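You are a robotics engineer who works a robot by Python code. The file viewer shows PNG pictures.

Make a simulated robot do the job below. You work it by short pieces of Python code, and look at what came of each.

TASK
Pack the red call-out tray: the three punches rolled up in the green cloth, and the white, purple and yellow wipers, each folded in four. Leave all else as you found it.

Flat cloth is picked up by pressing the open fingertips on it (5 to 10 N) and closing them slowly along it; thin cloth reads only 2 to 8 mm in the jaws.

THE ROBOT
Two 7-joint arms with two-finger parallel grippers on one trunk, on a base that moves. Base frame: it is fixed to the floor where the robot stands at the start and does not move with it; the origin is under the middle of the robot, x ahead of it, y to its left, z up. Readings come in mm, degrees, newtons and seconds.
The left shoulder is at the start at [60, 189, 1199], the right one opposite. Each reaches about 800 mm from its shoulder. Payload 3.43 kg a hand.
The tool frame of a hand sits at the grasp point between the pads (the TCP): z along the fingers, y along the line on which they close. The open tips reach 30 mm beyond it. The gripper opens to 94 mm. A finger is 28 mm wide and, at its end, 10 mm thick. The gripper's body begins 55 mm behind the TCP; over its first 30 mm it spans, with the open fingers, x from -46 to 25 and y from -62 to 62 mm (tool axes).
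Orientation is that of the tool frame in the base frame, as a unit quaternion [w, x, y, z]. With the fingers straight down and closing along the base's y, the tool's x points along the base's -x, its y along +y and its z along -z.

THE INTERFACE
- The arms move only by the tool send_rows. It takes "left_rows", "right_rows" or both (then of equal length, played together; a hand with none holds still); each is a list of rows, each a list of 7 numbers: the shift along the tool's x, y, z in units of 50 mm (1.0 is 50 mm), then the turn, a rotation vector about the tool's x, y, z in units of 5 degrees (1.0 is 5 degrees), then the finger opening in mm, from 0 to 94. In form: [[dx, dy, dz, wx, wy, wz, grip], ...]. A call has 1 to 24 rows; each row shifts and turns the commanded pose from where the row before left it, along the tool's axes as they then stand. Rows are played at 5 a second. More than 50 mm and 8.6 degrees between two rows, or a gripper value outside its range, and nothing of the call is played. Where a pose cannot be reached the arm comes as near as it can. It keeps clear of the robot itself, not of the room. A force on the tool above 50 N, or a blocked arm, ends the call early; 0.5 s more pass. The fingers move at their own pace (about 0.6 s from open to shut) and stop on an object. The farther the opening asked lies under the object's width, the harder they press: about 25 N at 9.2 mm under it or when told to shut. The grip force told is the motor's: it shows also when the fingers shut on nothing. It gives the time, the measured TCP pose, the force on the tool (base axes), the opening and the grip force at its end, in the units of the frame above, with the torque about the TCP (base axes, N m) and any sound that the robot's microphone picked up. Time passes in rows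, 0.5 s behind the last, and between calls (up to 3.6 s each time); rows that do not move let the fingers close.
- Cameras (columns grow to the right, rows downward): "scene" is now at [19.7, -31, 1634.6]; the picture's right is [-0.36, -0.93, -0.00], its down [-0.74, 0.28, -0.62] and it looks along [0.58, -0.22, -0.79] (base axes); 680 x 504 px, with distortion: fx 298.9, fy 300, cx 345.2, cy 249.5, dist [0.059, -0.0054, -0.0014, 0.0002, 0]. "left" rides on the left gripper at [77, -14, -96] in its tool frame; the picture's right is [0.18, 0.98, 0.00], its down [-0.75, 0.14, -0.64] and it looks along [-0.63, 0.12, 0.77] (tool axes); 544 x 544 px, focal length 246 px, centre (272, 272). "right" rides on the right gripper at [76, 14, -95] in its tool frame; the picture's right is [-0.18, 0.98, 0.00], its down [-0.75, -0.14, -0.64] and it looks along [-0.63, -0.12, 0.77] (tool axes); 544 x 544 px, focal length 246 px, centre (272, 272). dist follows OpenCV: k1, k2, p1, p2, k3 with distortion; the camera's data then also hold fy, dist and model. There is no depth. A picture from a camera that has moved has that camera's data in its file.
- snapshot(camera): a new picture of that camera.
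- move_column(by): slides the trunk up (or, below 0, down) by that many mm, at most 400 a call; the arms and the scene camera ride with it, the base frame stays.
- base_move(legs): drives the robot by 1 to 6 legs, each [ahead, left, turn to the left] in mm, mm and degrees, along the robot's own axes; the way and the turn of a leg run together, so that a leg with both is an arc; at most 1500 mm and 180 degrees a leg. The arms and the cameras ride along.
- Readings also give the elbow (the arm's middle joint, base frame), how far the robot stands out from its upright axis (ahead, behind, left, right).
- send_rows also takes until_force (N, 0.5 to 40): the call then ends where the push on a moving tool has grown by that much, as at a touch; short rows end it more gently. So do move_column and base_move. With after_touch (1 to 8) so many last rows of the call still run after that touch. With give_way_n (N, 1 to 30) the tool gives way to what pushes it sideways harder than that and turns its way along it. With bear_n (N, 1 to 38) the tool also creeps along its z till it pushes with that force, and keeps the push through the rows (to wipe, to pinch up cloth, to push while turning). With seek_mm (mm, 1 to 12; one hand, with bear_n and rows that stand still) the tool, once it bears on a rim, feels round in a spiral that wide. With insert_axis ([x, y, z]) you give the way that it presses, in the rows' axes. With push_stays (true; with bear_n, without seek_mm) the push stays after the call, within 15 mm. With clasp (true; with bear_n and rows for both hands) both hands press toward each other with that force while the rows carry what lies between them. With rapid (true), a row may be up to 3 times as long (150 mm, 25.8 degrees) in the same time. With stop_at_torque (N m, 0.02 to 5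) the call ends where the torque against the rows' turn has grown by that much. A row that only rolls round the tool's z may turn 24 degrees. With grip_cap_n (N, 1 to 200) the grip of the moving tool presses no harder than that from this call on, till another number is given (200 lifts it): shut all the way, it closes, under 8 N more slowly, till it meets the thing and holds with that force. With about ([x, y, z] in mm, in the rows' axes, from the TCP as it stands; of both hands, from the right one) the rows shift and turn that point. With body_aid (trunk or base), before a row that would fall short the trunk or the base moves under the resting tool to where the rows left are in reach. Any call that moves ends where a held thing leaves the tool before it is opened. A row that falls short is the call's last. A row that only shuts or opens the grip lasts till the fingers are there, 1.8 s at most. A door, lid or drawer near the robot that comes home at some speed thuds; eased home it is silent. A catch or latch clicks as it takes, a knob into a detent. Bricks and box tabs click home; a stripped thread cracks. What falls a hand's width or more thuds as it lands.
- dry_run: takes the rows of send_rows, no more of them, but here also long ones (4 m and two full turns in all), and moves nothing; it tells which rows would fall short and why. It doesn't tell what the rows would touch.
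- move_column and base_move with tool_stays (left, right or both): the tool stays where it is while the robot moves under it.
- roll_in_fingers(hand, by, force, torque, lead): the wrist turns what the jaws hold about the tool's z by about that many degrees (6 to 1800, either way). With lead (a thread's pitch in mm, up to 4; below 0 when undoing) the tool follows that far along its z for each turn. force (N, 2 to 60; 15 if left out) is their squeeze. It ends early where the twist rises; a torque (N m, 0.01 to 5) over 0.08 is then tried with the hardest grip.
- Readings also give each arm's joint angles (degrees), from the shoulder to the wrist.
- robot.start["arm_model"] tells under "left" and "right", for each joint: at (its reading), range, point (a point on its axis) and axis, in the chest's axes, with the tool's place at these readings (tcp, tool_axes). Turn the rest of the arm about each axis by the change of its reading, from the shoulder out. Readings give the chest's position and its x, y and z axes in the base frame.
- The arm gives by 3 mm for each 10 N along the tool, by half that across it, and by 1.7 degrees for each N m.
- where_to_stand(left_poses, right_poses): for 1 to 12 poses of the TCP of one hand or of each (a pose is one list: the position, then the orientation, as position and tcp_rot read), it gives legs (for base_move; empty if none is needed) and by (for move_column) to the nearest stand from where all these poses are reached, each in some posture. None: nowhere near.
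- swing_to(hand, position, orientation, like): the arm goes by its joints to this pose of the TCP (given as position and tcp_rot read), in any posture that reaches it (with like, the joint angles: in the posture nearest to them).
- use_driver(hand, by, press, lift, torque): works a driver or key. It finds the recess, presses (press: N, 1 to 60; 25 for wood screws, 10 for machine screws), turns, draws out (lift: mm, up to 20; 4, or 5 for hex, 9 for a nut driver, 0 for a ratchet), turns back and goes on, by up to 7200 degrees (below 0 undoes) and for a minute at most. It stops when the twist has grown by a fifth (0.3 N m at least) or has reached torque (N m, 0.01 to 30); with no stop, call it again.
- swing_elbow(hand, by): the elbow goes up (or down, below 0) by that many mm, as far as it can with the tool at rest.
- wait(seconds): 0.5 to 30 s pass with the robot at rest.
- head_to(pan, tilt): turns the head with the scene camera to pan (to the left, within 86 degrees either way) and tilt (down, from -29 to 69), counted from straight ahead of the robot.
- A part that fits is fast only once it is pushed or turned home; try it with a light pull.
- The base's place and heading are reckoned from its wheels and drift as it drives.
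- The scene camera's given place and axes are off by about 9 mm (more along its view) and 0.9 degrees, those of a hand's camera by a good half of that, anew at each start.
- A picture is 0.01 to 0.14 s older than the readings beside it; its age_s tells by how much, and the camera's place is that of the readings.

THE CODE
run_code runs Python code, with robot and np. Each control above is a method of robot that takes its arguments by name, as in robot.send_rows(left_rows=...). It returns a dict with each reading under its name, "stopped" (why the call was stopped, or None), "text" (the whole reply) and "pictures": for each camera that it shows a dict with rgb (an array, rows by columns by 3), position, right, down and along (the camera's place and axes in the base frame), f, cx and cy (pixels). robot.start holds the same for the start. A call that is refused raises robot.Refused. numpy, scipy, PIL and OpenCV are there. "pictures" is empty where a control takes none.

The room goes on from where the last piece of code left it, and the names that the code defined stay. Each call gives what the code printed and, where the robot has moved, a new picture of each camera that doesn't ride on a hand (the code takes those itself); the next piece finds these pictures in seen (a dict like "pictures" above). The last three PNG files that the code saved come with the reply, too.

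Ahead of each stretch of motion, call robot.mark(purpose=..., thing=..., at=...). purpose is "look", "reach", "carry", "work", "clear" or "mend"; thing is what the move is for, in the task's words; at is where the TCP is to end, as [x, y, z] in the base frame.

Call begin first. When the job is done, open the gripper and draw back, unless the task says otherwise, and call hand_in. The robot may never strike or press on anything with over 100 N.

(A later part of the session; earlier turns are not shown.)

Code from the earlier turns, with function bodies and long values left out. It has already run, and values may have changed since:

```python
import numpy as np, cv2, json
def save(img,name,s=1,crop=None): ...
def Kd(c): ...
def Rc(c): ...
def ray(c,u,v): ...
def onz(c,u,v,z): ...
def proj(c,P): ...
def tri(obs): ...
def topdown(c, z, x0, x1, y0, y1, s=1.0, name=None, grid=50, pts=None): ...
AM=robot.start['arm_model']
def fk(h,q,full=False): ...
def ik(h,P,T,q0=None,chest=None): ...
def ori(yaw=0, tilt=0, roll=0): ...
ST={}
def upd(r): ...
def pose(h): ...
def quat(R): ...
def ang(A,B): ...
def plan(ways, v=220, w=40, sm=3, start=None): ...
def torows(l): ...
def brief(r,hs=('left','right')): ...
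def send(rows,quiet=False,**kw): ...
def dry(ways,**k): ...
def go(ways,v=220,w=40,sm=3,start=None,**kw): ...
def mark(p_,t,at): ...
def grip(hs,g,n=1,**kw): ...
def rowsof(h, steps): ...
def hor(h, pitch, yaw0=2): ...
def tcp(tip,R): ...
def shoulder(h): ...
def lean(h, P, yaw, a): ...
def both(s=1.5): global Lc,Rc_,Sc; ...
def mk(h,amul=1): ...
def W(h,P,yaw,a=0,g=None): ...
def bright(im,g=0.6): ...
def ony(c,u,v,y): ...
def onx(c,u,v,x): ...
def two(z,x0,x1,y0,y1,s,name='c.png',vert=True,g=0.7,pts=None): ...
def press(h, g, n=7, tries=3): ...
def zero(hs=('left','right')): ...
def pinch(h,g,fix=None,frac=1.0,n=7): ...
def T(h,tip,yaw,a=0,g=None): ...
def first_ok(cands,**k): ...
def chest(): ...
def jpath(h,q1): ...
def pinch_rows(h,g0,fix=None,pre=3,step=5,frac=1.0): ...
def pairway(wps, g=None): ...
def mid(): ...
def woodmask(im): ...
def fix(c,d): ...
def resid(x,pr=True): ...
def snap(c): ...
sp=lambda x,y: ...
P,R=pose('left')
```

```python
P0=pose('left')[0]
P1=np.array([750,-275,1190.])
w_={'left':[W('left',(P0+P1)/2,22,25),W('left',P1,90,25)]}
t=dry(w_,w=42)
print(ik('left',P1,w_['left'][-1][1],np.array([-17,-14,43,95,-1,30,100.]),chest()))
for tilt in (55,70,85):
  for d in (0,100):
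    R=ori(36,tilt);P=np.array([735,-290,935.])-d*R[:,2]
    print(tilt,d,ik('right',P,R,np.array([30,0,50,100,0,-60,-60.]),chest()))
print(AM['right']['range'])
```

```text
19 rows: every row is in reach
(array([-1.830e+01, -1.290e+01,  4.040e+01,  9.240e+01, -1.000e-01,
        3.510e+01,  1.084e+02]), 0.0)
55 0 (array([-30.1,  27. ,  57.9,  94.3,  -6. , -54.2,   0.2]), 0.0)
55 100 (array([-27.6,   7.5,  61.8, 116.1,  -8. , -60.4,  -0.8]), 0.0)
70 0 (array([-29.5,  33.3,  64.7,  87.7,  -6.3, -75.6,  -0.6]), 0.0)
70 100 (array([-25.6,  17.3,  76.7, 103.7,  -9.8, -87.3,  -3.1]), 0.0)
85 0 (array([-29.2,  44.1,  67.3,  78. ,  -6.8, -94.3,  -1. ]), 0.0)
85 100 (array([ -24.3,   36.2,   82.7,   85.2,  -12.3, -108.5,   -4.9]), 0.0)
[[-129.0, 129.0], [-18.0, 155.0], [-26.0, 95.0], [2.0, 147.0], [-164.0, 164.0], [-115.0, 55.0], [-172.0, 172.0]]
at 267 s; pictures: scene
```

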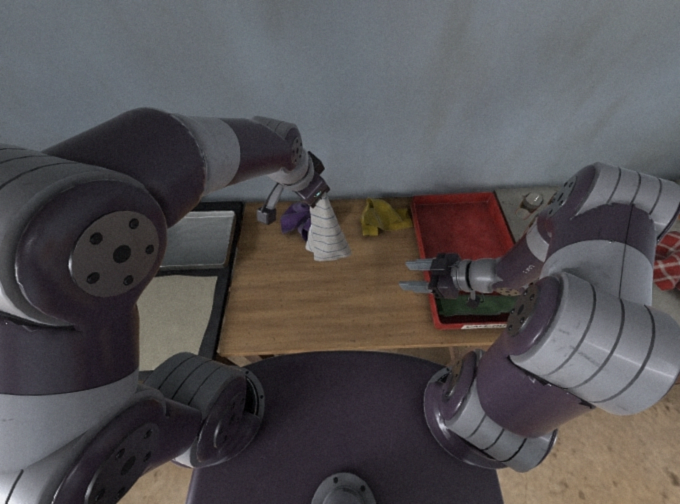

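```python
mark('carry','white wiper',P1)
r=go(w_,w=42)
both(2);save(Sc['rgb'],'s.png',4,crop=(230,130,450,330))
```

```text
left [749.1, -275.0, 1190.5] F [3.4, -2.5, 3.2] w 6.4 g 5.3 q [-18, -13, 39, 95, 0, 34, 108]
  t 271.3 stopped: None chest z 1200.8 ["left joints allow a turn about the tool's z of: [280.0, -60.0]"]
  n 19 err {'left': ([-0.9, 0.0, 0.5], np.float64(0.4))}
at 273 s; pictures: scene, l.png, r.png, s.png
```

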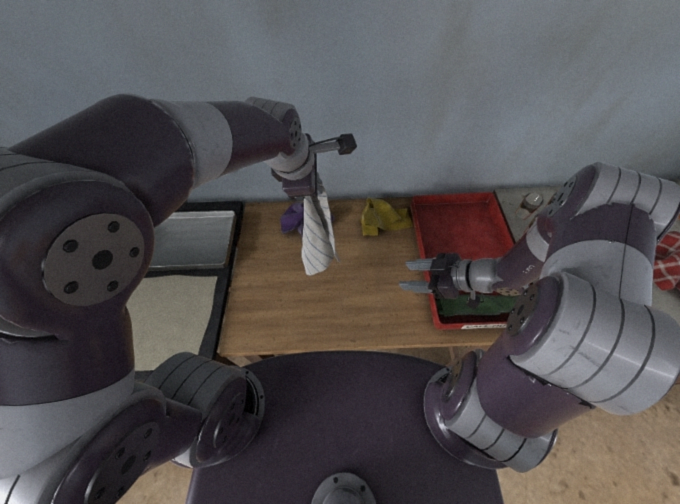

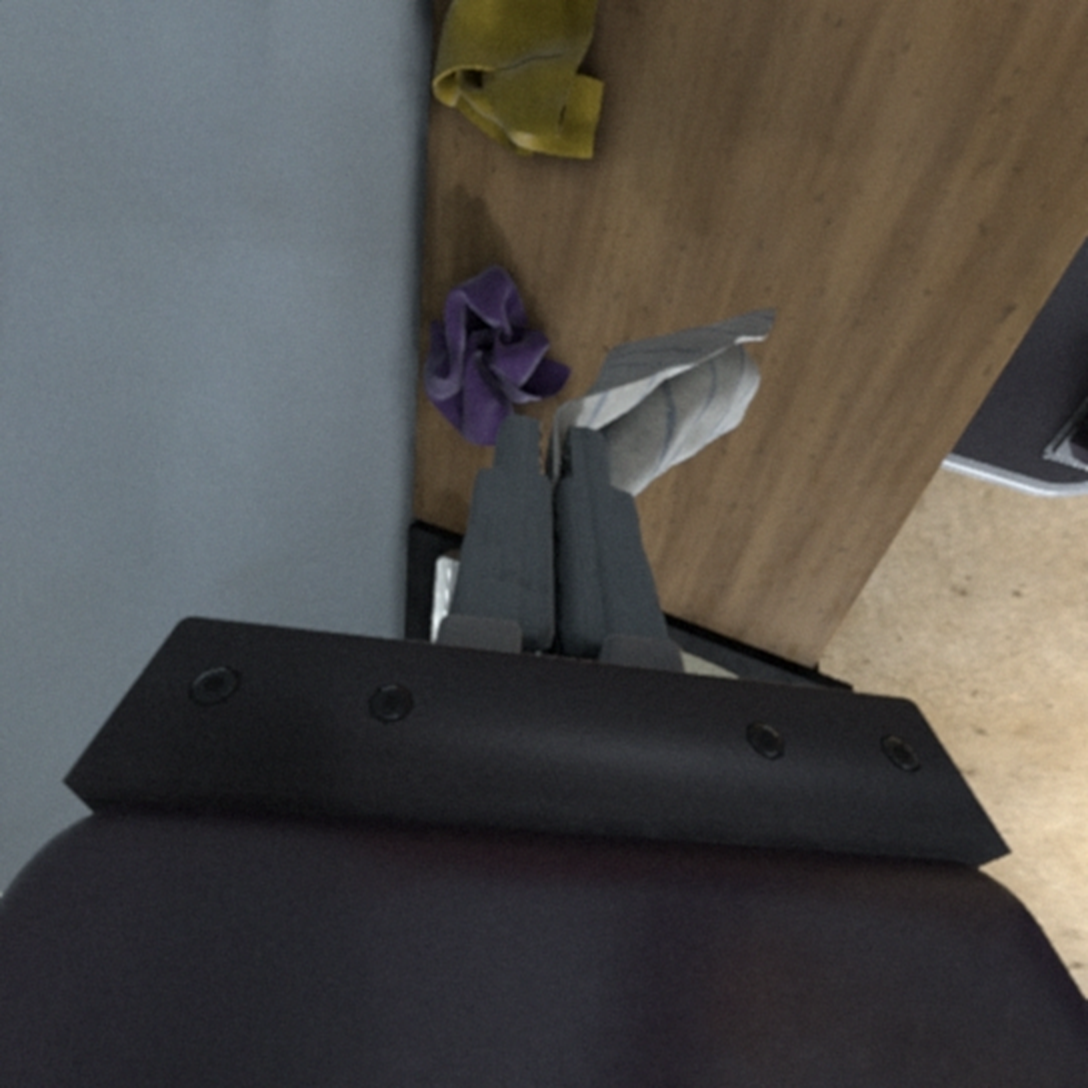

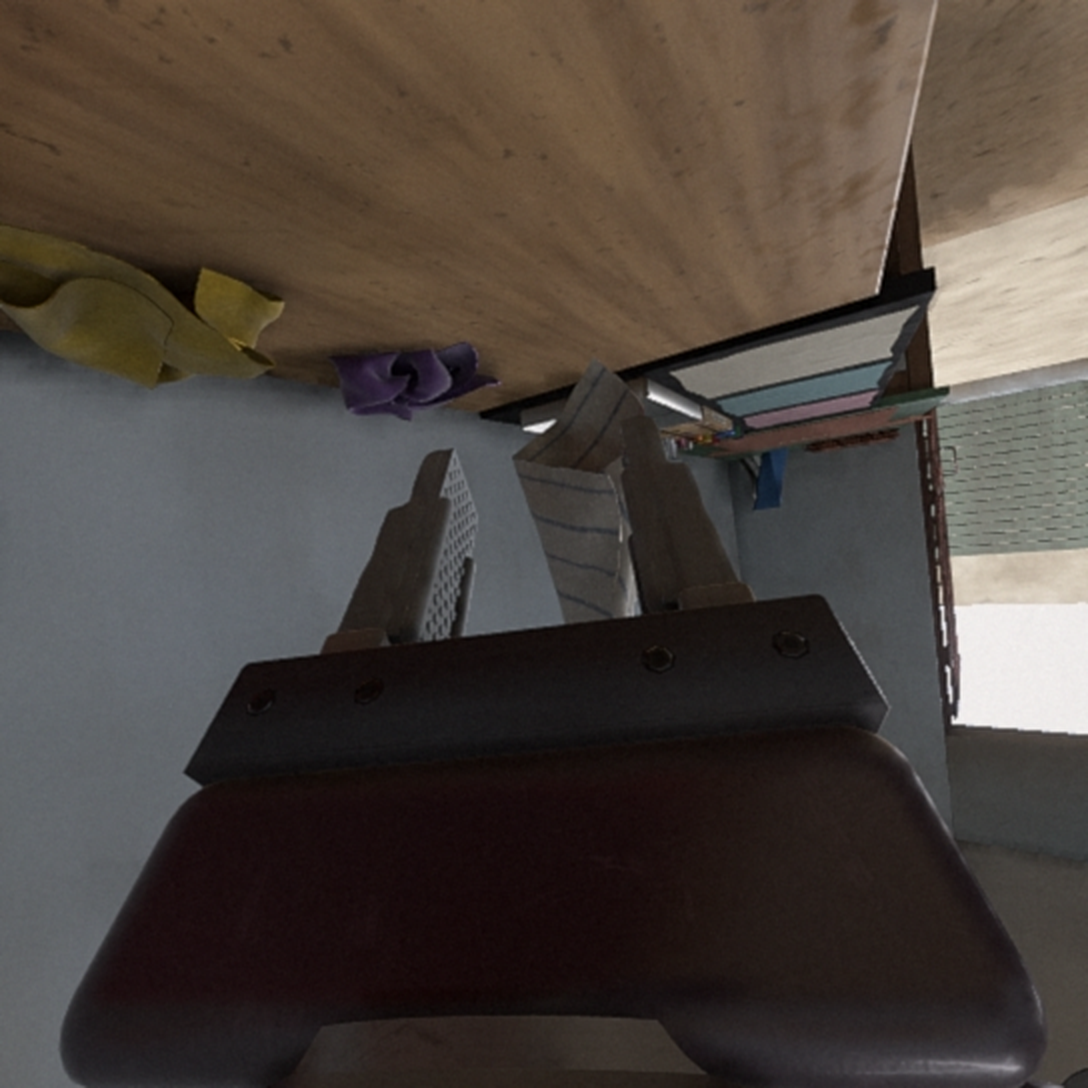

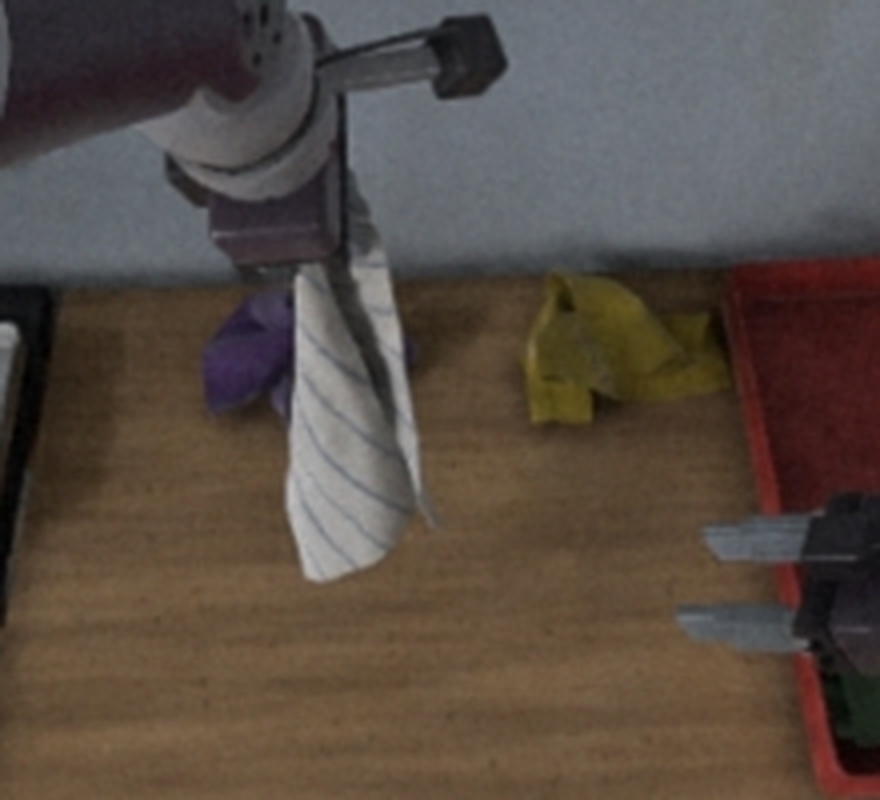

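```python
print(tri([(Lc,387,155.5),(Sc,339.5,262)]))
print(tri([(Lc,387,155.5),(Rc_,304,238.5)]))
print(tri([(Sc,339.5,262),(Rc_,304,238.5)]))
print(tri([(Lc,305,175),(Rc_,257,228.5)]))
save(bright(Rc_['rgb'],0.7),'r.png',7,crop=(230,170,350,320))
save(bright(Lc['rgb'],0.7),'l.png',7,crop=(260,130,410,260))
```

```text
(array([ 713.1, -327.3,  939.5]), [2.2, 2.2])
(array([ 710.9, -328.7,  941.7]), [2.4, 2.4])
(array([ 710.6, -324.9,  942. ]), [1.0, 1.0])
(array([ 807.8, -276.5,  909.8]), [3.4, 3.4])
at 273 s; pictures: r.png, l.png
```

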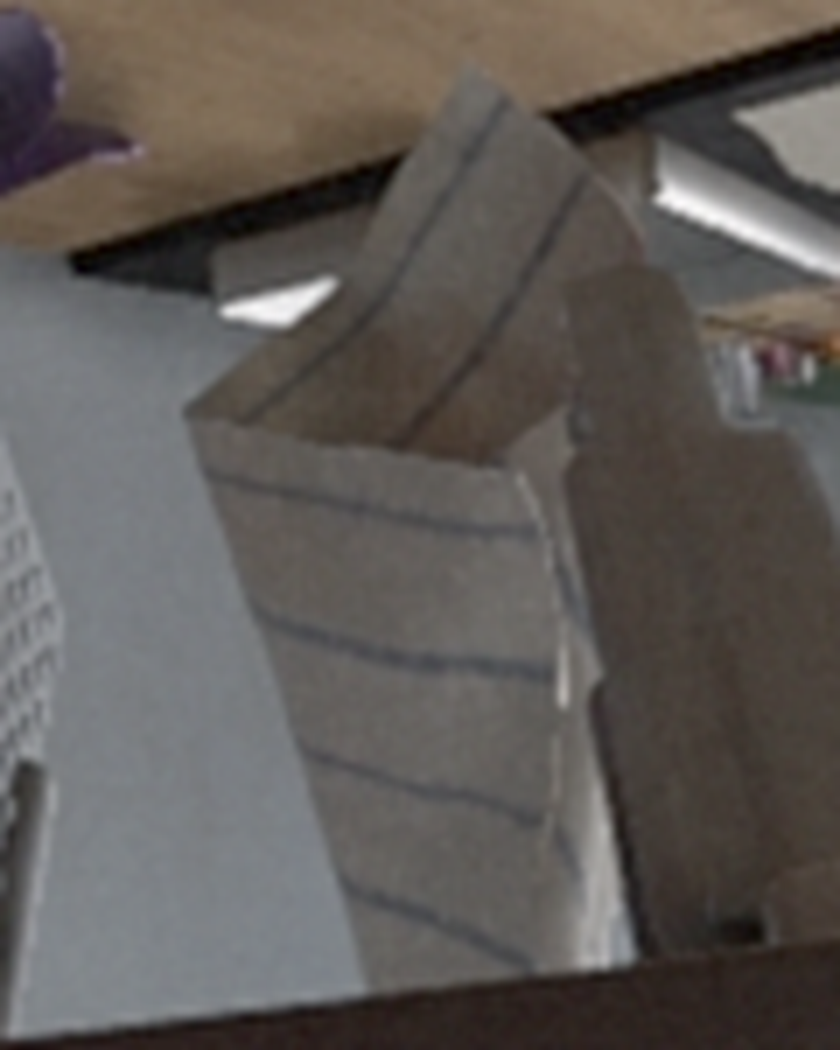

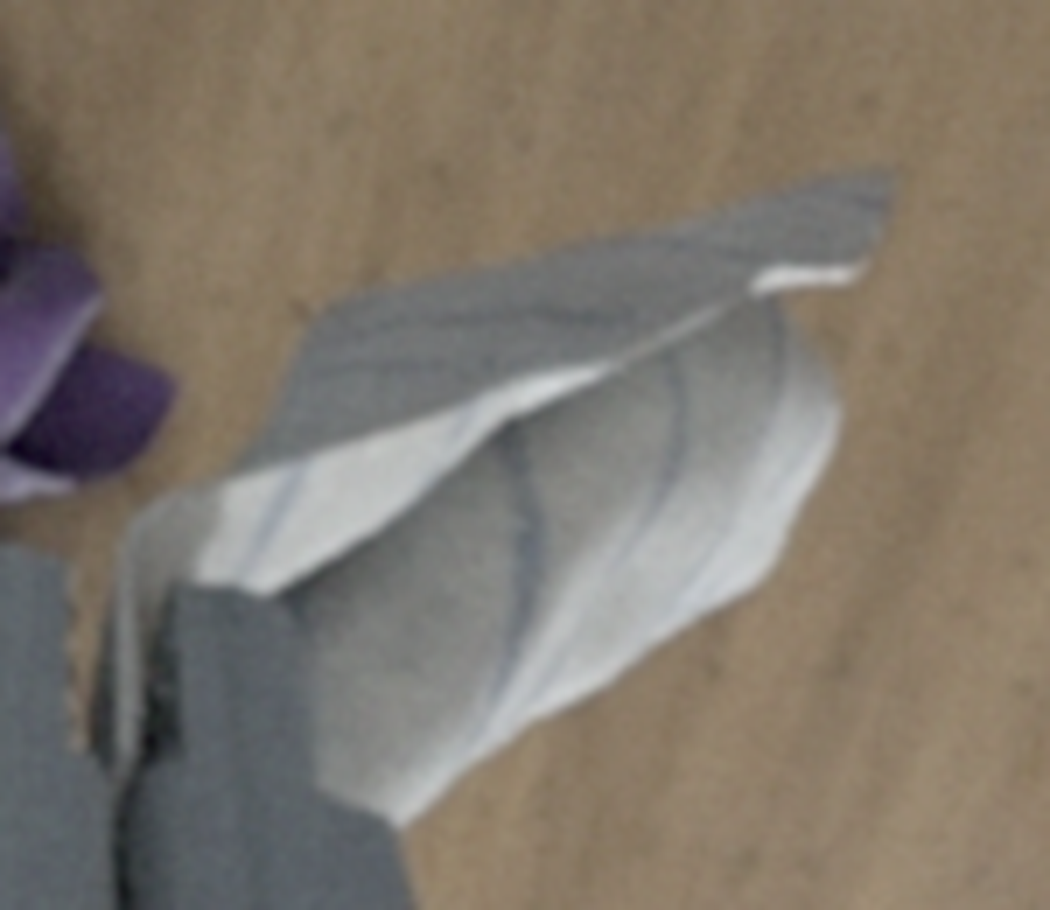

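```python
C2=np.array([711,-327,941.])
Rg=ori(30,74)
Pg=C2-16*Rg[:,0]-3*Rg[:,2]
Pp=Pg-85*Rg[:,2]
q1,e=ik('right',Pp,Rg,np.array([-26,15,70,105,-8,-85,-3.]),chest());print(Pg,Pp,q1,e)
q0=np.array(ST['right_joint angles'])
for t in np.linspace(0,1,9):
    p_,R_=fk('right',q0+(q1-q0)*t);p_=p_+chest()
    print(p_.round(),(p_+30*R_[:,2]).round(),(p_+R_@np.array([76,14,-95.])).round())
t=dry({'right':[(Pp,Rg,40)]})
```

```text
[ 712.32191209 -326.2367937   957.2070992 ] [ 641.56136298 -367.09041577  980.63627445] [-29.1  17.1  80.2 106.5  -0.9 -97.7  -0.3] 0.0
[ 660. -507.  966.] [ 669. -485.  949.] [ 603. -615.  961.]
[ 605. -506.  909.] [ 606. -488.  885.] [ 554. -609.  951.]
[ 570. -530.  872.] [ 567. -521.  844.] [ 526. -610.  953.]
[ 566. -559.  855.] [ 564. -560.  825.] [ 515. -609.  955.]
[ 591. -573.  855.] [ 595. -580.  826.] [ 518. -600.  950.]
[ 630. -557.  870.] [ 643. -565.  844.] [ 530. -579.  937.]
[ 661. -508.  896.] [ 682. -511.  875.] [ 546. -540.  923.]
[ 668. -438.  933.] [ 693. -433.  918.] [ 554. -481.  919.]
[ 642. -367.  981.] [ 667. -353.  972.] [ 537. -411.  934.]
8 rows: right hand would fall short: row 2, 4, 5, 6, 7, 8 (row 2: joint 6, 7 at its end (1 is at the shoulder); short by 7.0 mm and 4.0 degrees; the last pose is in reach with the trunk moved by -100.0 mm; with body_aid the robot looks for a place from which the rows are in reach)
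at 273 s; pictures: scene
```

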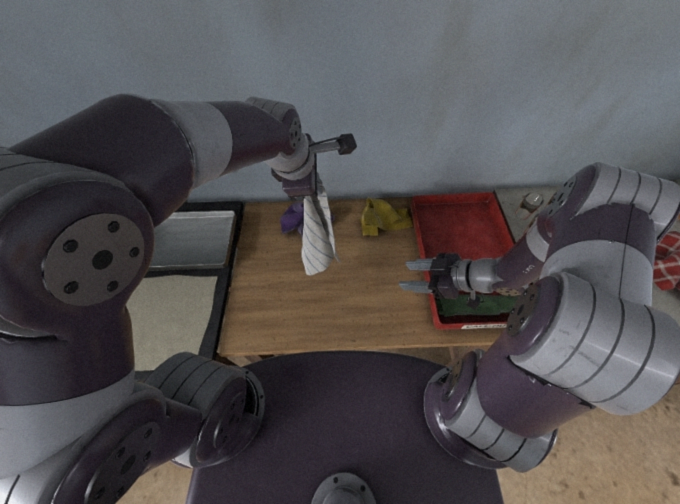

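```python
c1={'right':[W('right',[665,-490,985],45,0,45),W('right',[655,-430,985],35,35,40),(Pp,Rg,36)]}
t=dry(c1,w=42)
```

```text
19 rows: right hand would fall short: row 12, 13, 15, 16, 17, 18 (row 12: joint 2 at its end (1 is at the shoulder); short by 13.0 mm and 8.0 degrees; the last pose is in reach with the trunk moved by -100.0 mm; with body_aid the robot looks for a place from which the rows are in reach)
at 273 s; pictures: scene
```

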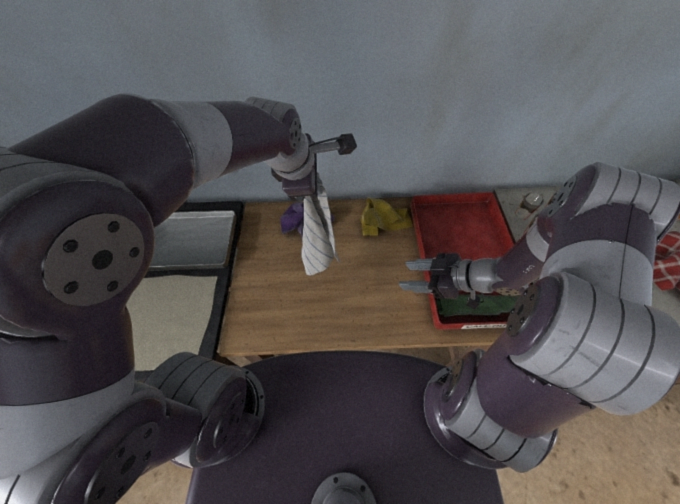

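```python
def qpath(h,ways,**k):
    o=plan({h:ways},**k)[h];q=np.array(ST[h+'_joint angles'],float)
    for P,R,g in o:
        q,e=ik(h,P,R,q,chest());print(P.round(),q.round().astype(int).tolist(),e)
qpath('right',c1['right'],w=42)
for (A,B) in [([680,-490,945],[665,-430,940]),([700,-500,950],[680,-440,945]),([690,-480,930],[670,-420,930])]:
    c1={'right':[W('right',A,45,0,45),W('right',B,35,35,40),(Pp,Rg,36)]}
    t=dry(c1,w=42)
```

```text
[ 660. -511.  965.] [30, 15, 64, 94, 77, 54, -171] 4.2
[ 660. -510.  966.] [30, 14, 64, 95, 77, 53, -170] 0.0
[ 661. -508.  968.] [27, 10, 63, 99, 79, 48, -167] 0.0
[ 661. -505.  971.] [22, 7, 60, 103, 81, 40, -160] 0.0
[ 662. -502.  973.] [16, 5, 56, 107, 81, 32, -152] 0.0
[ 663. -499.  976.] [11, 6, 50, 111, 79, 24, -142] 0.0
[ 663. -497.  979.] [5, 12, 38, 117, 73, 16, -128] 0.0
[ 664. -494.  981.] [0, 25, 16, 128, 55, 10, -102] 0.0
[ 664. -489.  984.] [-5, 31, 5, 132, 20, 9, -61] 0.0
[ 663. -480.  985.] [-7, 30, 5, 134, 20, 5, -57] 0.0
[ 661. -468.  985.] [-9, 33, -2, 144, -20, -8, -12] 0.0
[ 659. -454.  985.] [-11, 31, 4, 146, -9, -22, -19] 0.0
[ 657. -441.  985.] [-14, 28, 13, 146, -4, -36, -19] 0.0
[ 655. -428.  985.] [-17, 29, 19, 146, -2, -50, -16] 0.0
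[ 652. -416.  984.] [-19, 31, 25, 145, -3, -65, -13] 0.0
[ 649. -404.  983.] [-20, 34, 31, 143, -4, -79, -10] 0.0
[ 647. -392.  982.] [-22, 38, 37, 138, -5, -92, -8] 0.0
[ 644. -379.  981.] [-25, 42, 43, 133, -4, -104, -4] 0.0
[ 642. -370.  981.] [-28, 46, 46, 129, -2, -112, -2] 0.0
[ 642. -367.  981.] [-29, 46, 48, 126, -1, -114, -1] 0.0
19 rows: right hand would fall short: row 12, 13, 15, 16, 17 (row 12: joint 2 at its end (1 is at the shoulder); short by 13.0 mm and 8.0 degrees; the last pose is in reach with the trunk moved by -100.0 mm; with body_aid the robot looks for a place from which the rows are in reach)
19 rows: right hand would fall short: row 12, 13, 15, 16, 17 (row 12: joint 2 at its end (1 is at the shoulder); short by 11.0 mm and 6.0 degrees; the last pose is in reach with the trunk moved by -100.0 mm; with body_aid the robot looks for a place from which the rows are in reach)
19 rows: right hand would fall short: row 12, 13, 14, 15, 16, 18 (row 12: joint 2 at its end (1 is at the shoulder); short by 11.0 mm and 6.0 degrees; the last pose is in reach with the trunk moved by -100.0 mm; with body_aid the robot looks for a place from which the rows are in reach)
at 273 s; pictures: scene
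```

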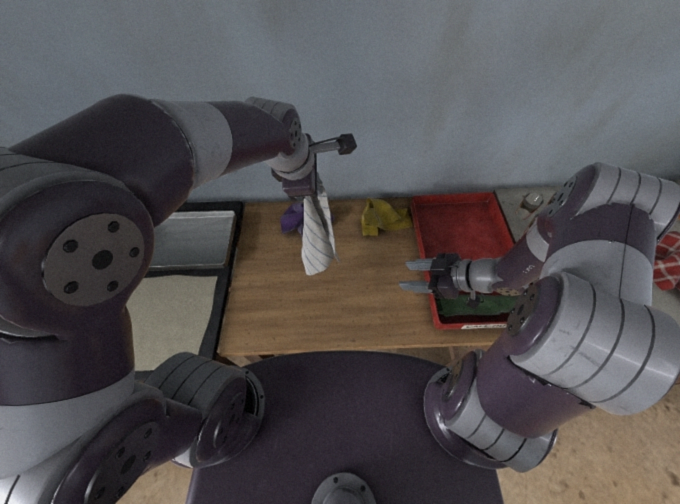

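```python
for (A,a,B,b) in [([690,-490,975],-10,[680,-440,960],25),([720,-500,975],-5,[700,-440,960],30),([720,-500,975],0,[720,-500,950],40),([690,-500,965],-15,[690,-500,945],30),([690,-450,975],-10,[690,-400,960],30)]:
    c1={'right':[W('right',A,30,a,45),W('right',B,25,b,40),(Pp,Rg,36)]}
    t=dry(c1,w=42)
```

```text
21 rows: right hand would fall short: row 15, 16, 17, 18, 19 (row 15: joint 2, 5, 7 at its end (1 is at the shoulder); short by 9.0 mm and 5.0 degrees; the last pose is in reach with the trunk moved by -100.0 mm; with body_aid the robot looks for a place from which the rows are in reach)
20 rows: right hand would fall short: row 14, 15, 16, 17, 18 (row 14: joint 2, 7 at its end (1 is at the shoulder); short by 7.0 mm and 3.0 degrees; the last pose is in reach with the trunk moved by -100.0 mm; with body_aid the robot looks for a place from which the rows are in reach)
20 rows: right hand would fall short: row 13, 14, 15, 17 (row 13: joint 2, 7 at its end (1 is at the shoulder); short by 2.0 mm and 3.0 degrees; the last pose is in reach with the trunk moved by -100.0 mm; with body_aid the robot looks for a place from which the rows are in reach)
23 rows: right hand would fall short: row 16, 18, 19, 21 (row 16: joint 2 at its end (1 is at the shoulder); short by 6.0 mm and 8.0 degrees; the last pose is in reach with the trunk moved by -100.0 mm; with body_aid the robot looks for a place from which the rows are in reach)
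21 rows: right hand would fall short: row 15, 16, 17, 18, 20 (row 15: joint 2, 5 at its end (1 is at the shoulder); short by 4.0 mm and 2.0 degrees; the last pose is in reach with the trunk moved by -100.0 mm; with body_aid the robot looks for a place from which the rows are in reach)
at 273 s; pictures: scene
```

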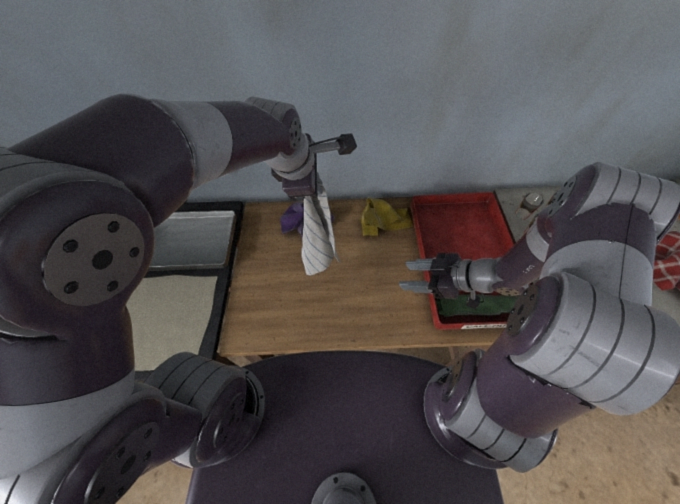

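```python
mark('reach','white wiper',Pg)
try:
    r=upd(robot.swing_to(hand='right',position=[float(x) for x in Pp],orientation=[float(x) for x in quat(Rg)],like=[float(x) for x in q1]));brief(r)
except robot.Refused as e: print('refused',e)
both(2);save(Sc['rgb'],'s.png',4,crop=(230,130,450,330))
```

```text
refused it found no way there; nothing moved
at 273 s; pictures: scene, l.png, r.png, s.png
```

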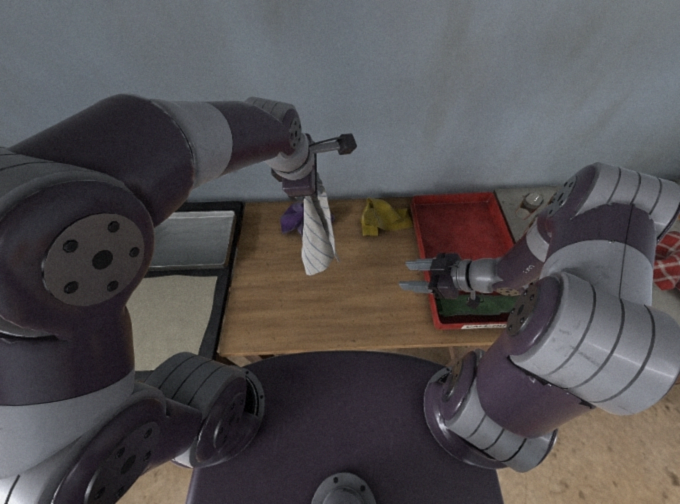

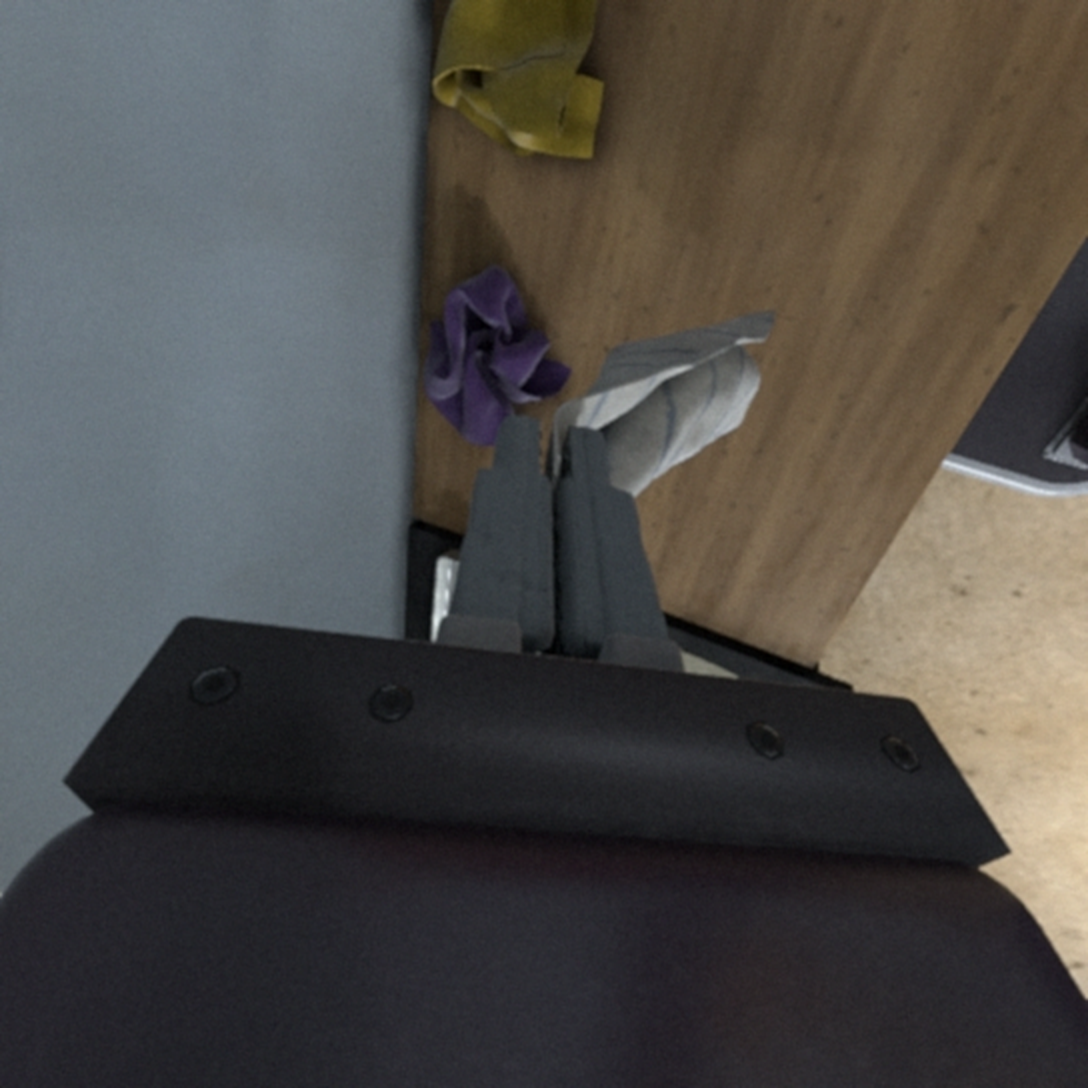

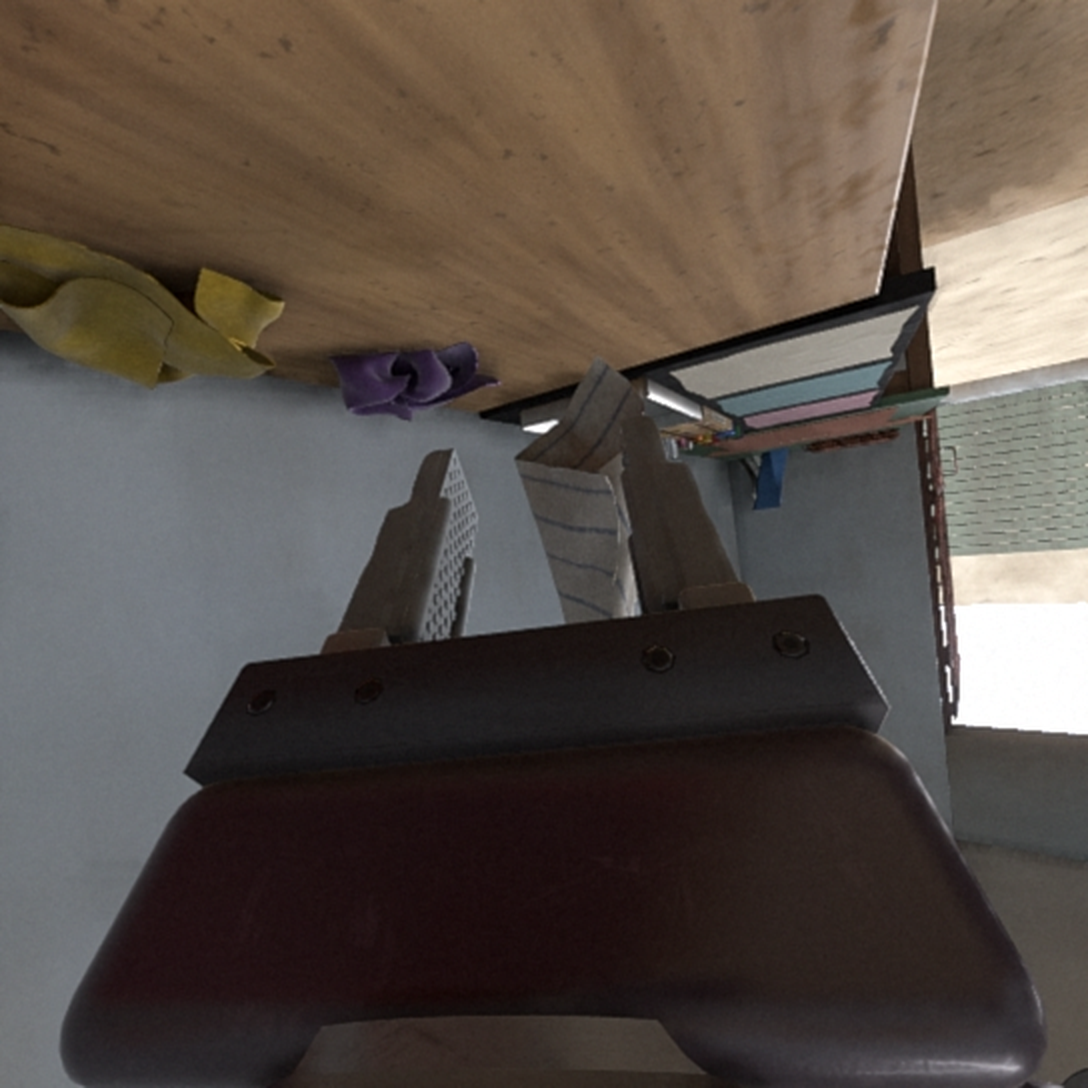

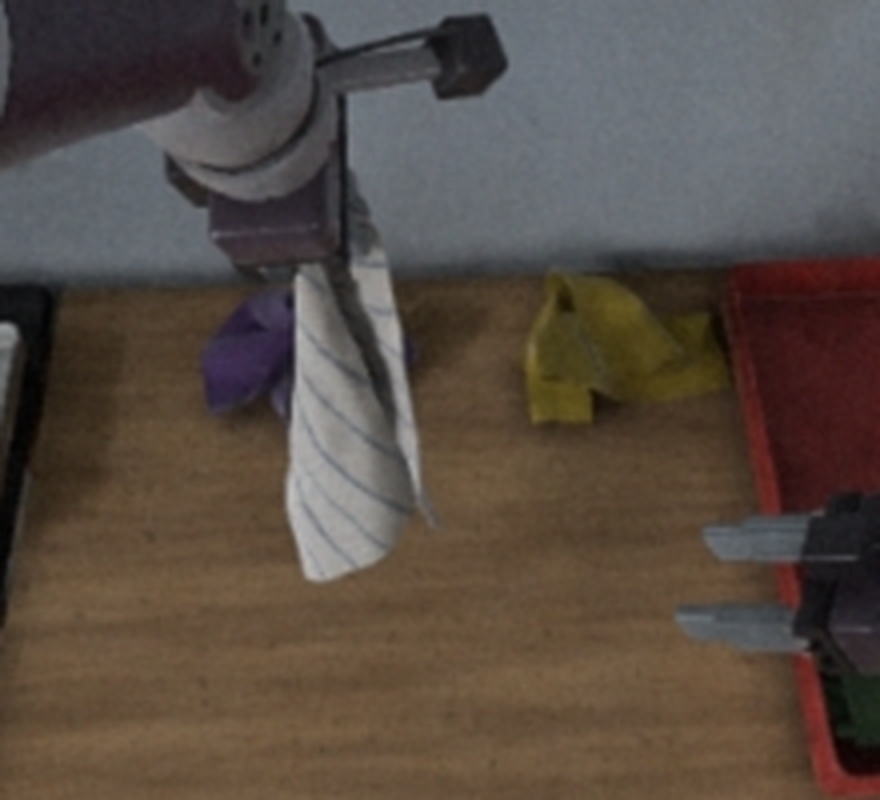

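```python
c1={'right':[W('right',[685,-480,960],25,0,36)]}
t=dry(c1,w=42)
if 'short' not in t:
    r=go(c1,w=42)
    for tl in (74,65):
        Rg=ori(30,tl);Pp=Pg-85*Rg[:,2]
        t=dry({'right':[W('right',[675,-430,960],22,35,36),(Pp,Rg,36)]},w=42)
    Rg=ori(30,74);Pp=Pg-85*Rg[:,2]
    q0=np.array(ST['right_joint angles'],float)
    q1,e=ik('right',Pp,Rg,q0*[1,1,1,1,0,0,0]+[0,0,0,0,0,-90,0],chest());print(q1,e)
    print(jpath('right',q1))
```

```text
11 rows: every row is in reach
  right [684.5, -478.8, 960.4] F [-1.0, 0.5, -1.6] w 37.8 g 0.0 q [-8, 46, -12, 134, 5, 11, -22]
  t 276.0 stopped: None chest z 1200.6 ["right joints allow a turn about the tool's z of: [190.0, -150.0]"]
  n 11 err {'right': ([-0.5, 1.2, 0.4], np.float64(1.2))}
11 rows: right hand would fall short: row 4, 6, 8, 10 (row 4: joint 2 at its end (1 is at the shoulder); short by 4.0 mm and 3.0 degrees; the last pose is in reach with the trunk moved by -100.0 mm; with body_aid the robot looks for a place from which the rows are in reach)
10 rows: right hand would fall short: row 4, 6, 8 (row 4: joint 2 at its end (1 is at the shoulder); short by 4.0 mm and 3.0 degrees; the last pose is in reach with the trunk moved by -50.0 mm; with body_aid the robot looks for a place from which the rows are in reach)
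[ -28.9   45.6   48.6  125.9   -1.2 -114.    -0.7] 0.0
[[ 685. -475.  962.]
 [ 699. -462.  940.]
 [ 709. -447.  925.]
 [ 713. -431.  917.]
 [ 711. -414.  917.]
 [ 703. -398.  923.]
 [ 688. -384.  936.]
 [ 667. -373.  955.]
 [ 641. -367.  980.]]
at 276 s; pictures: scene
```

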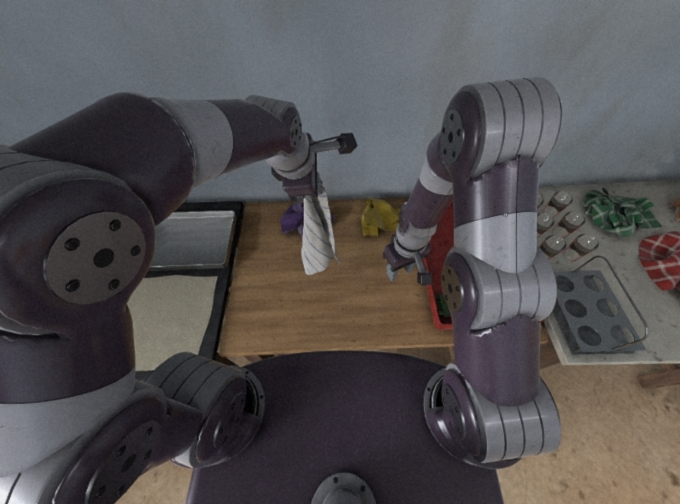

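```python
q1,e=ik('right',Pp,Rg,np.array([-29,25,70,112,-1,-102,0.]),chest());print(q1,e)
print(jpath('right',q1))
try:
    r=upd(robot.swing_to(hand='right',position=[float(x) for x in Pp],orientation=[float(x) for x in quat(Rg)],like=[float(x) for x in q1]));brief(r)
    both(2);save(Sc['rgb'],'s.png',4,crop=(230,130,450,330))
except robot.Refused as e: print('refused',e)
```

```text
[ -28.9   25.8   71.2  112.    -1.1 -102.9   -0.5] 0.0
[[ 685. -475.  962.]
 [ 701. -461.  946.]
 [ 712. -446.  935.]
 [ 718. -429.  929.]
 [ 717. -412.  929.]
 [ 709. -396.  934.]
 [ 693. -382.  945.]
 [ 671. -372.  960.]
 [ 642. -367.  980.]]
refused it found no way there; nothing moved
at 276 s; pictures: scene
```

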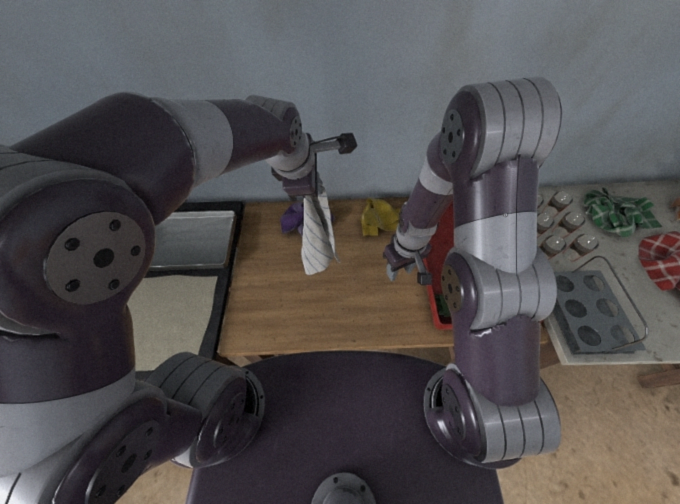

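```python
for tl,dx,dz in [(55,0,0),(45,0,0),(65,40,0),(74,60,0),(60,40,0)]:
    R=ori(30,tl);P=Pg+[dx*.87,dx*.5,dz]-75*R[:,2]
    print(tl,dx,P.round());t=dry({'right':[(P,R,36)]},w=42)
```

```text
55 0 [ 659. -357. 1000.]
9 rows: right hand would fall short: row 5, 8 (row 5: joint 2 at its end (1 is at the shoulder); short by 16.0 mm and 7.0 degrees; another posture of the arm reaches the last pose; with body_aid the robot looks for a place from which the rows are in reach)
45 0 [ 666. -353. 1010.]
8 rows: right hand would fall short: row 5, 7 (row 5: joint 2 at its end (1 is at the shoulder); short by 9.0 mm and 3.0 degrees; another posture of the arm reaches the last pose; with body_aid the robot looks for a place from which the rows are in reach)
65 40 [ 688. -340.  989.]
10 rows: right hand would fall short: row 7, 8, 9 (row 7: joint 2, 5, 7 at its end (1 is at the shoulder); short by 8.0 mm and 3.0 degrees; another posture of the arm reaches the last pose; with body_aid the robot looks for a place from which the rows are in reach)
74 60 [ 702. -332.  978.]
11 rows: right hand would fall short: row 8, 9, 10 (row 8: joint 2, 5, 7 at its end (1 is at the shoulder); short by 17.0 mm and 8.0 degrees; another posture of the arm reaches the last pose; with body_aid the robot looks for a place from which the rows are in reach)
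60 40 [ 691. -339.  995.]
10 rows: right hand would fall short: row 5, 7, 8, 9, 10 (row 5: joint 2 at its end (1 is at the shoulder); short by 6.0 mm and 2.0 degrees; another posture of the arm reaches the last pose; with body_aid the robot looks for a place from which the rows are in reach)
at 276 s; pictures: scene
```

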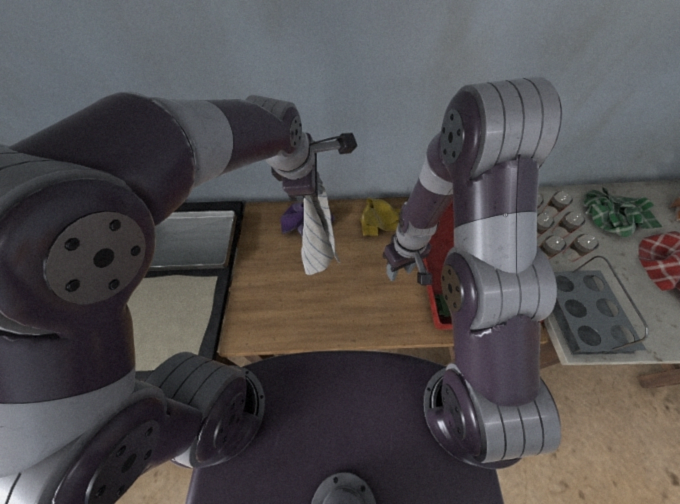

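```python
Rp=ori(30,55);Pp=np.array([659,-357,990.])
q1,e=ik('right',Pp,Rp,np.array([-29,20,50,120,-1,-70,0.]),chest());print(q1,e)
print(jpath('right',q1))
try:
    r=upd(robot.swing_to(hand='right',position=[float(x) for x in Pp],orientation=[float(x) for x in quat(Rp)],like=[float(x) for x in q1]));brief(r)
    both(2);save(Sc['rgb'],'s.png',4,crop=(230,130,450,330))
except robot.Refused as e: print('refused',e)
```

```text
[-2.920e+01  1.730e+01  5.150e+01  1.262e+02 -7.000e-01 -7.000e+01
 -1.000e-01] 0.0
[[ 685. -475.  962.]
 [ 692. -462.  956.]
 [ 698. -447.  954.]
 [ 700. -432.  954.]
 [ 699. -416.  956.]
 [ 695. -399.  961.]
 [ 687. -384.  969.]
 [ 675. -369.  979.]
 [ 659. -357.  990.]]
  left [749.5, -274.4, 1190.5] F [3.5, -2.2, 3.3] w 6.4 g 4.6 q [-18, -13, 39, 94, 0, 35, 108]
  right [659.2, -356.5, 990.1] F [-5.2, 1.6, -2.9] w 37.8 g 0.1 q [-30, 44, 15, 148, 0, -83, 0]
  t 278.6 stopped: None chest z 1200.7 []
at 279 s; pictures: scene, l.png, r.png, s.png
```

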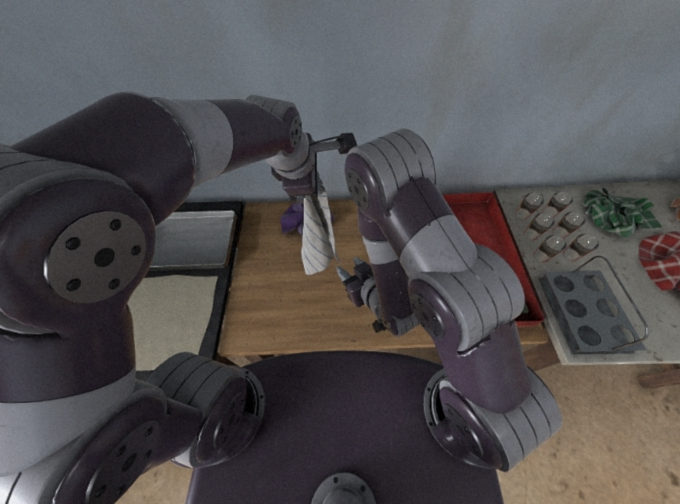

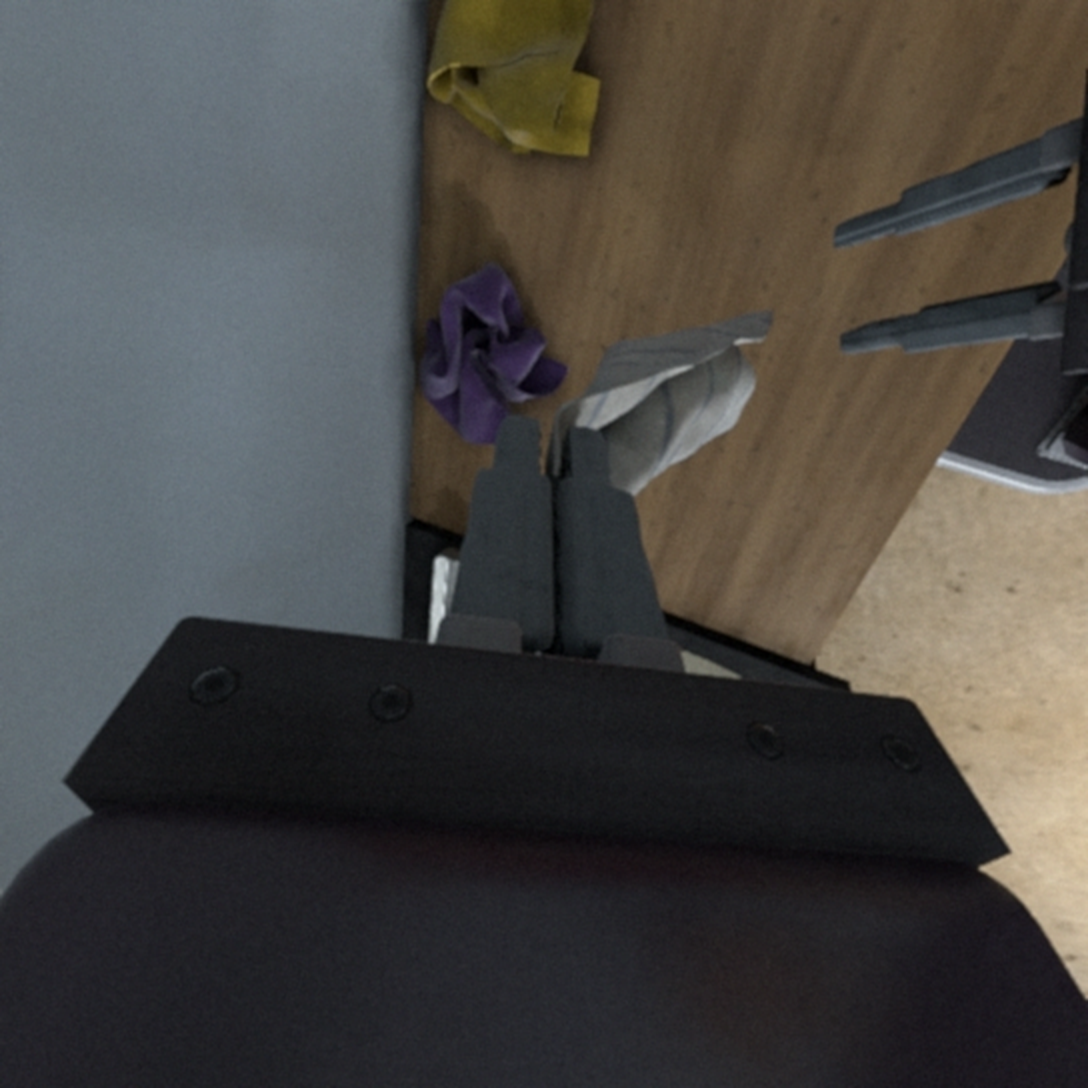

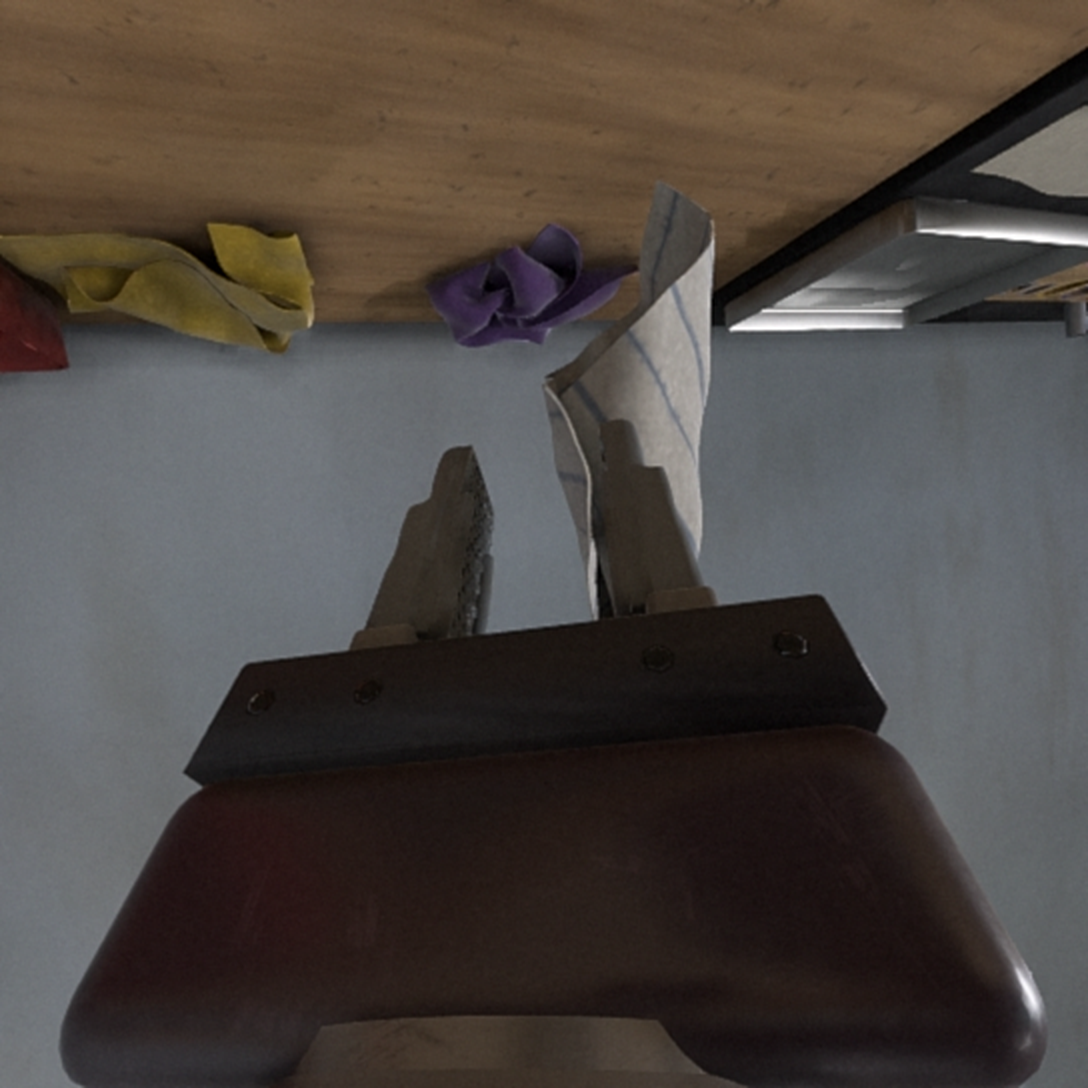

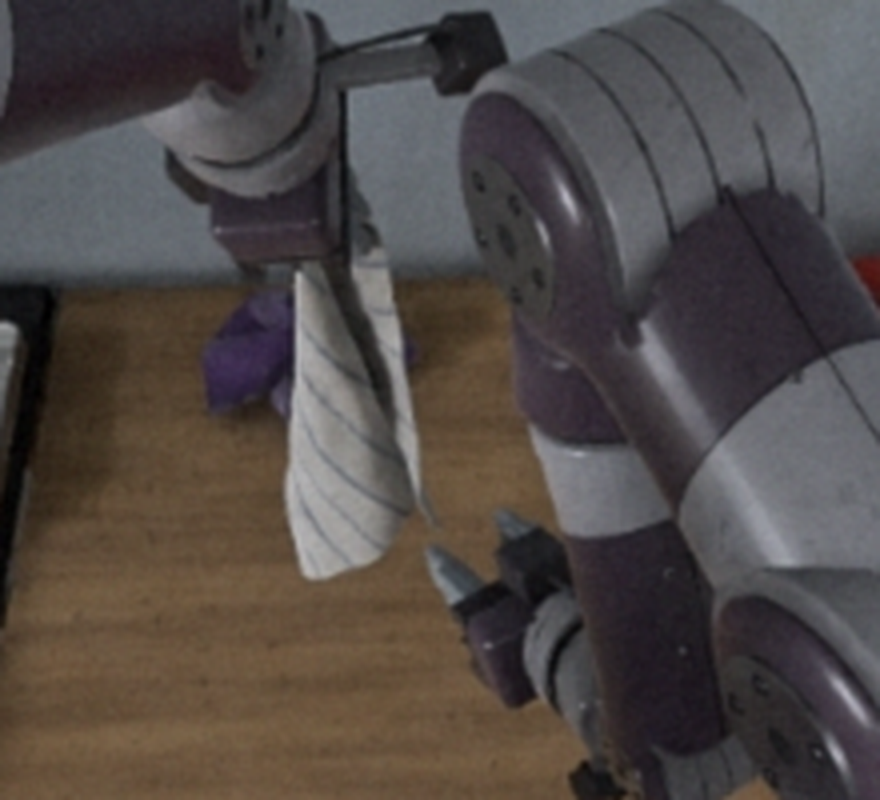

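```python
C2,e=tri([(Lc,386,155.5),(Rc_,273.5,191.5)]);print(C2,e)
P,R=pose('right');print(R.T@(C2-P))
E,e=tri([(Lc,383,169),(Rc_,295,238)]);print(E,e,R.T@(E-P))
print(tri([(Lc,418,119),(Rc_,231,224)]),P+30*R[:,2]-24*R[:,1])
```

```text
[ 711.1 -326.5  939. ] [2.4, 2.4]
[ 7.63939491  0.09179147 78.39930625]
[ 709.7 -314.6  974.3] [1.8, 1.8] [-23.99520348  11.17491191  62.08745086]
(array([ 696.7, -365.6,  961.4]), [2.2, 2.2]) [ 692.47550513 -365.03813452  972.89997042]
at 279 s; pictures: none, as the robot has not moved
```

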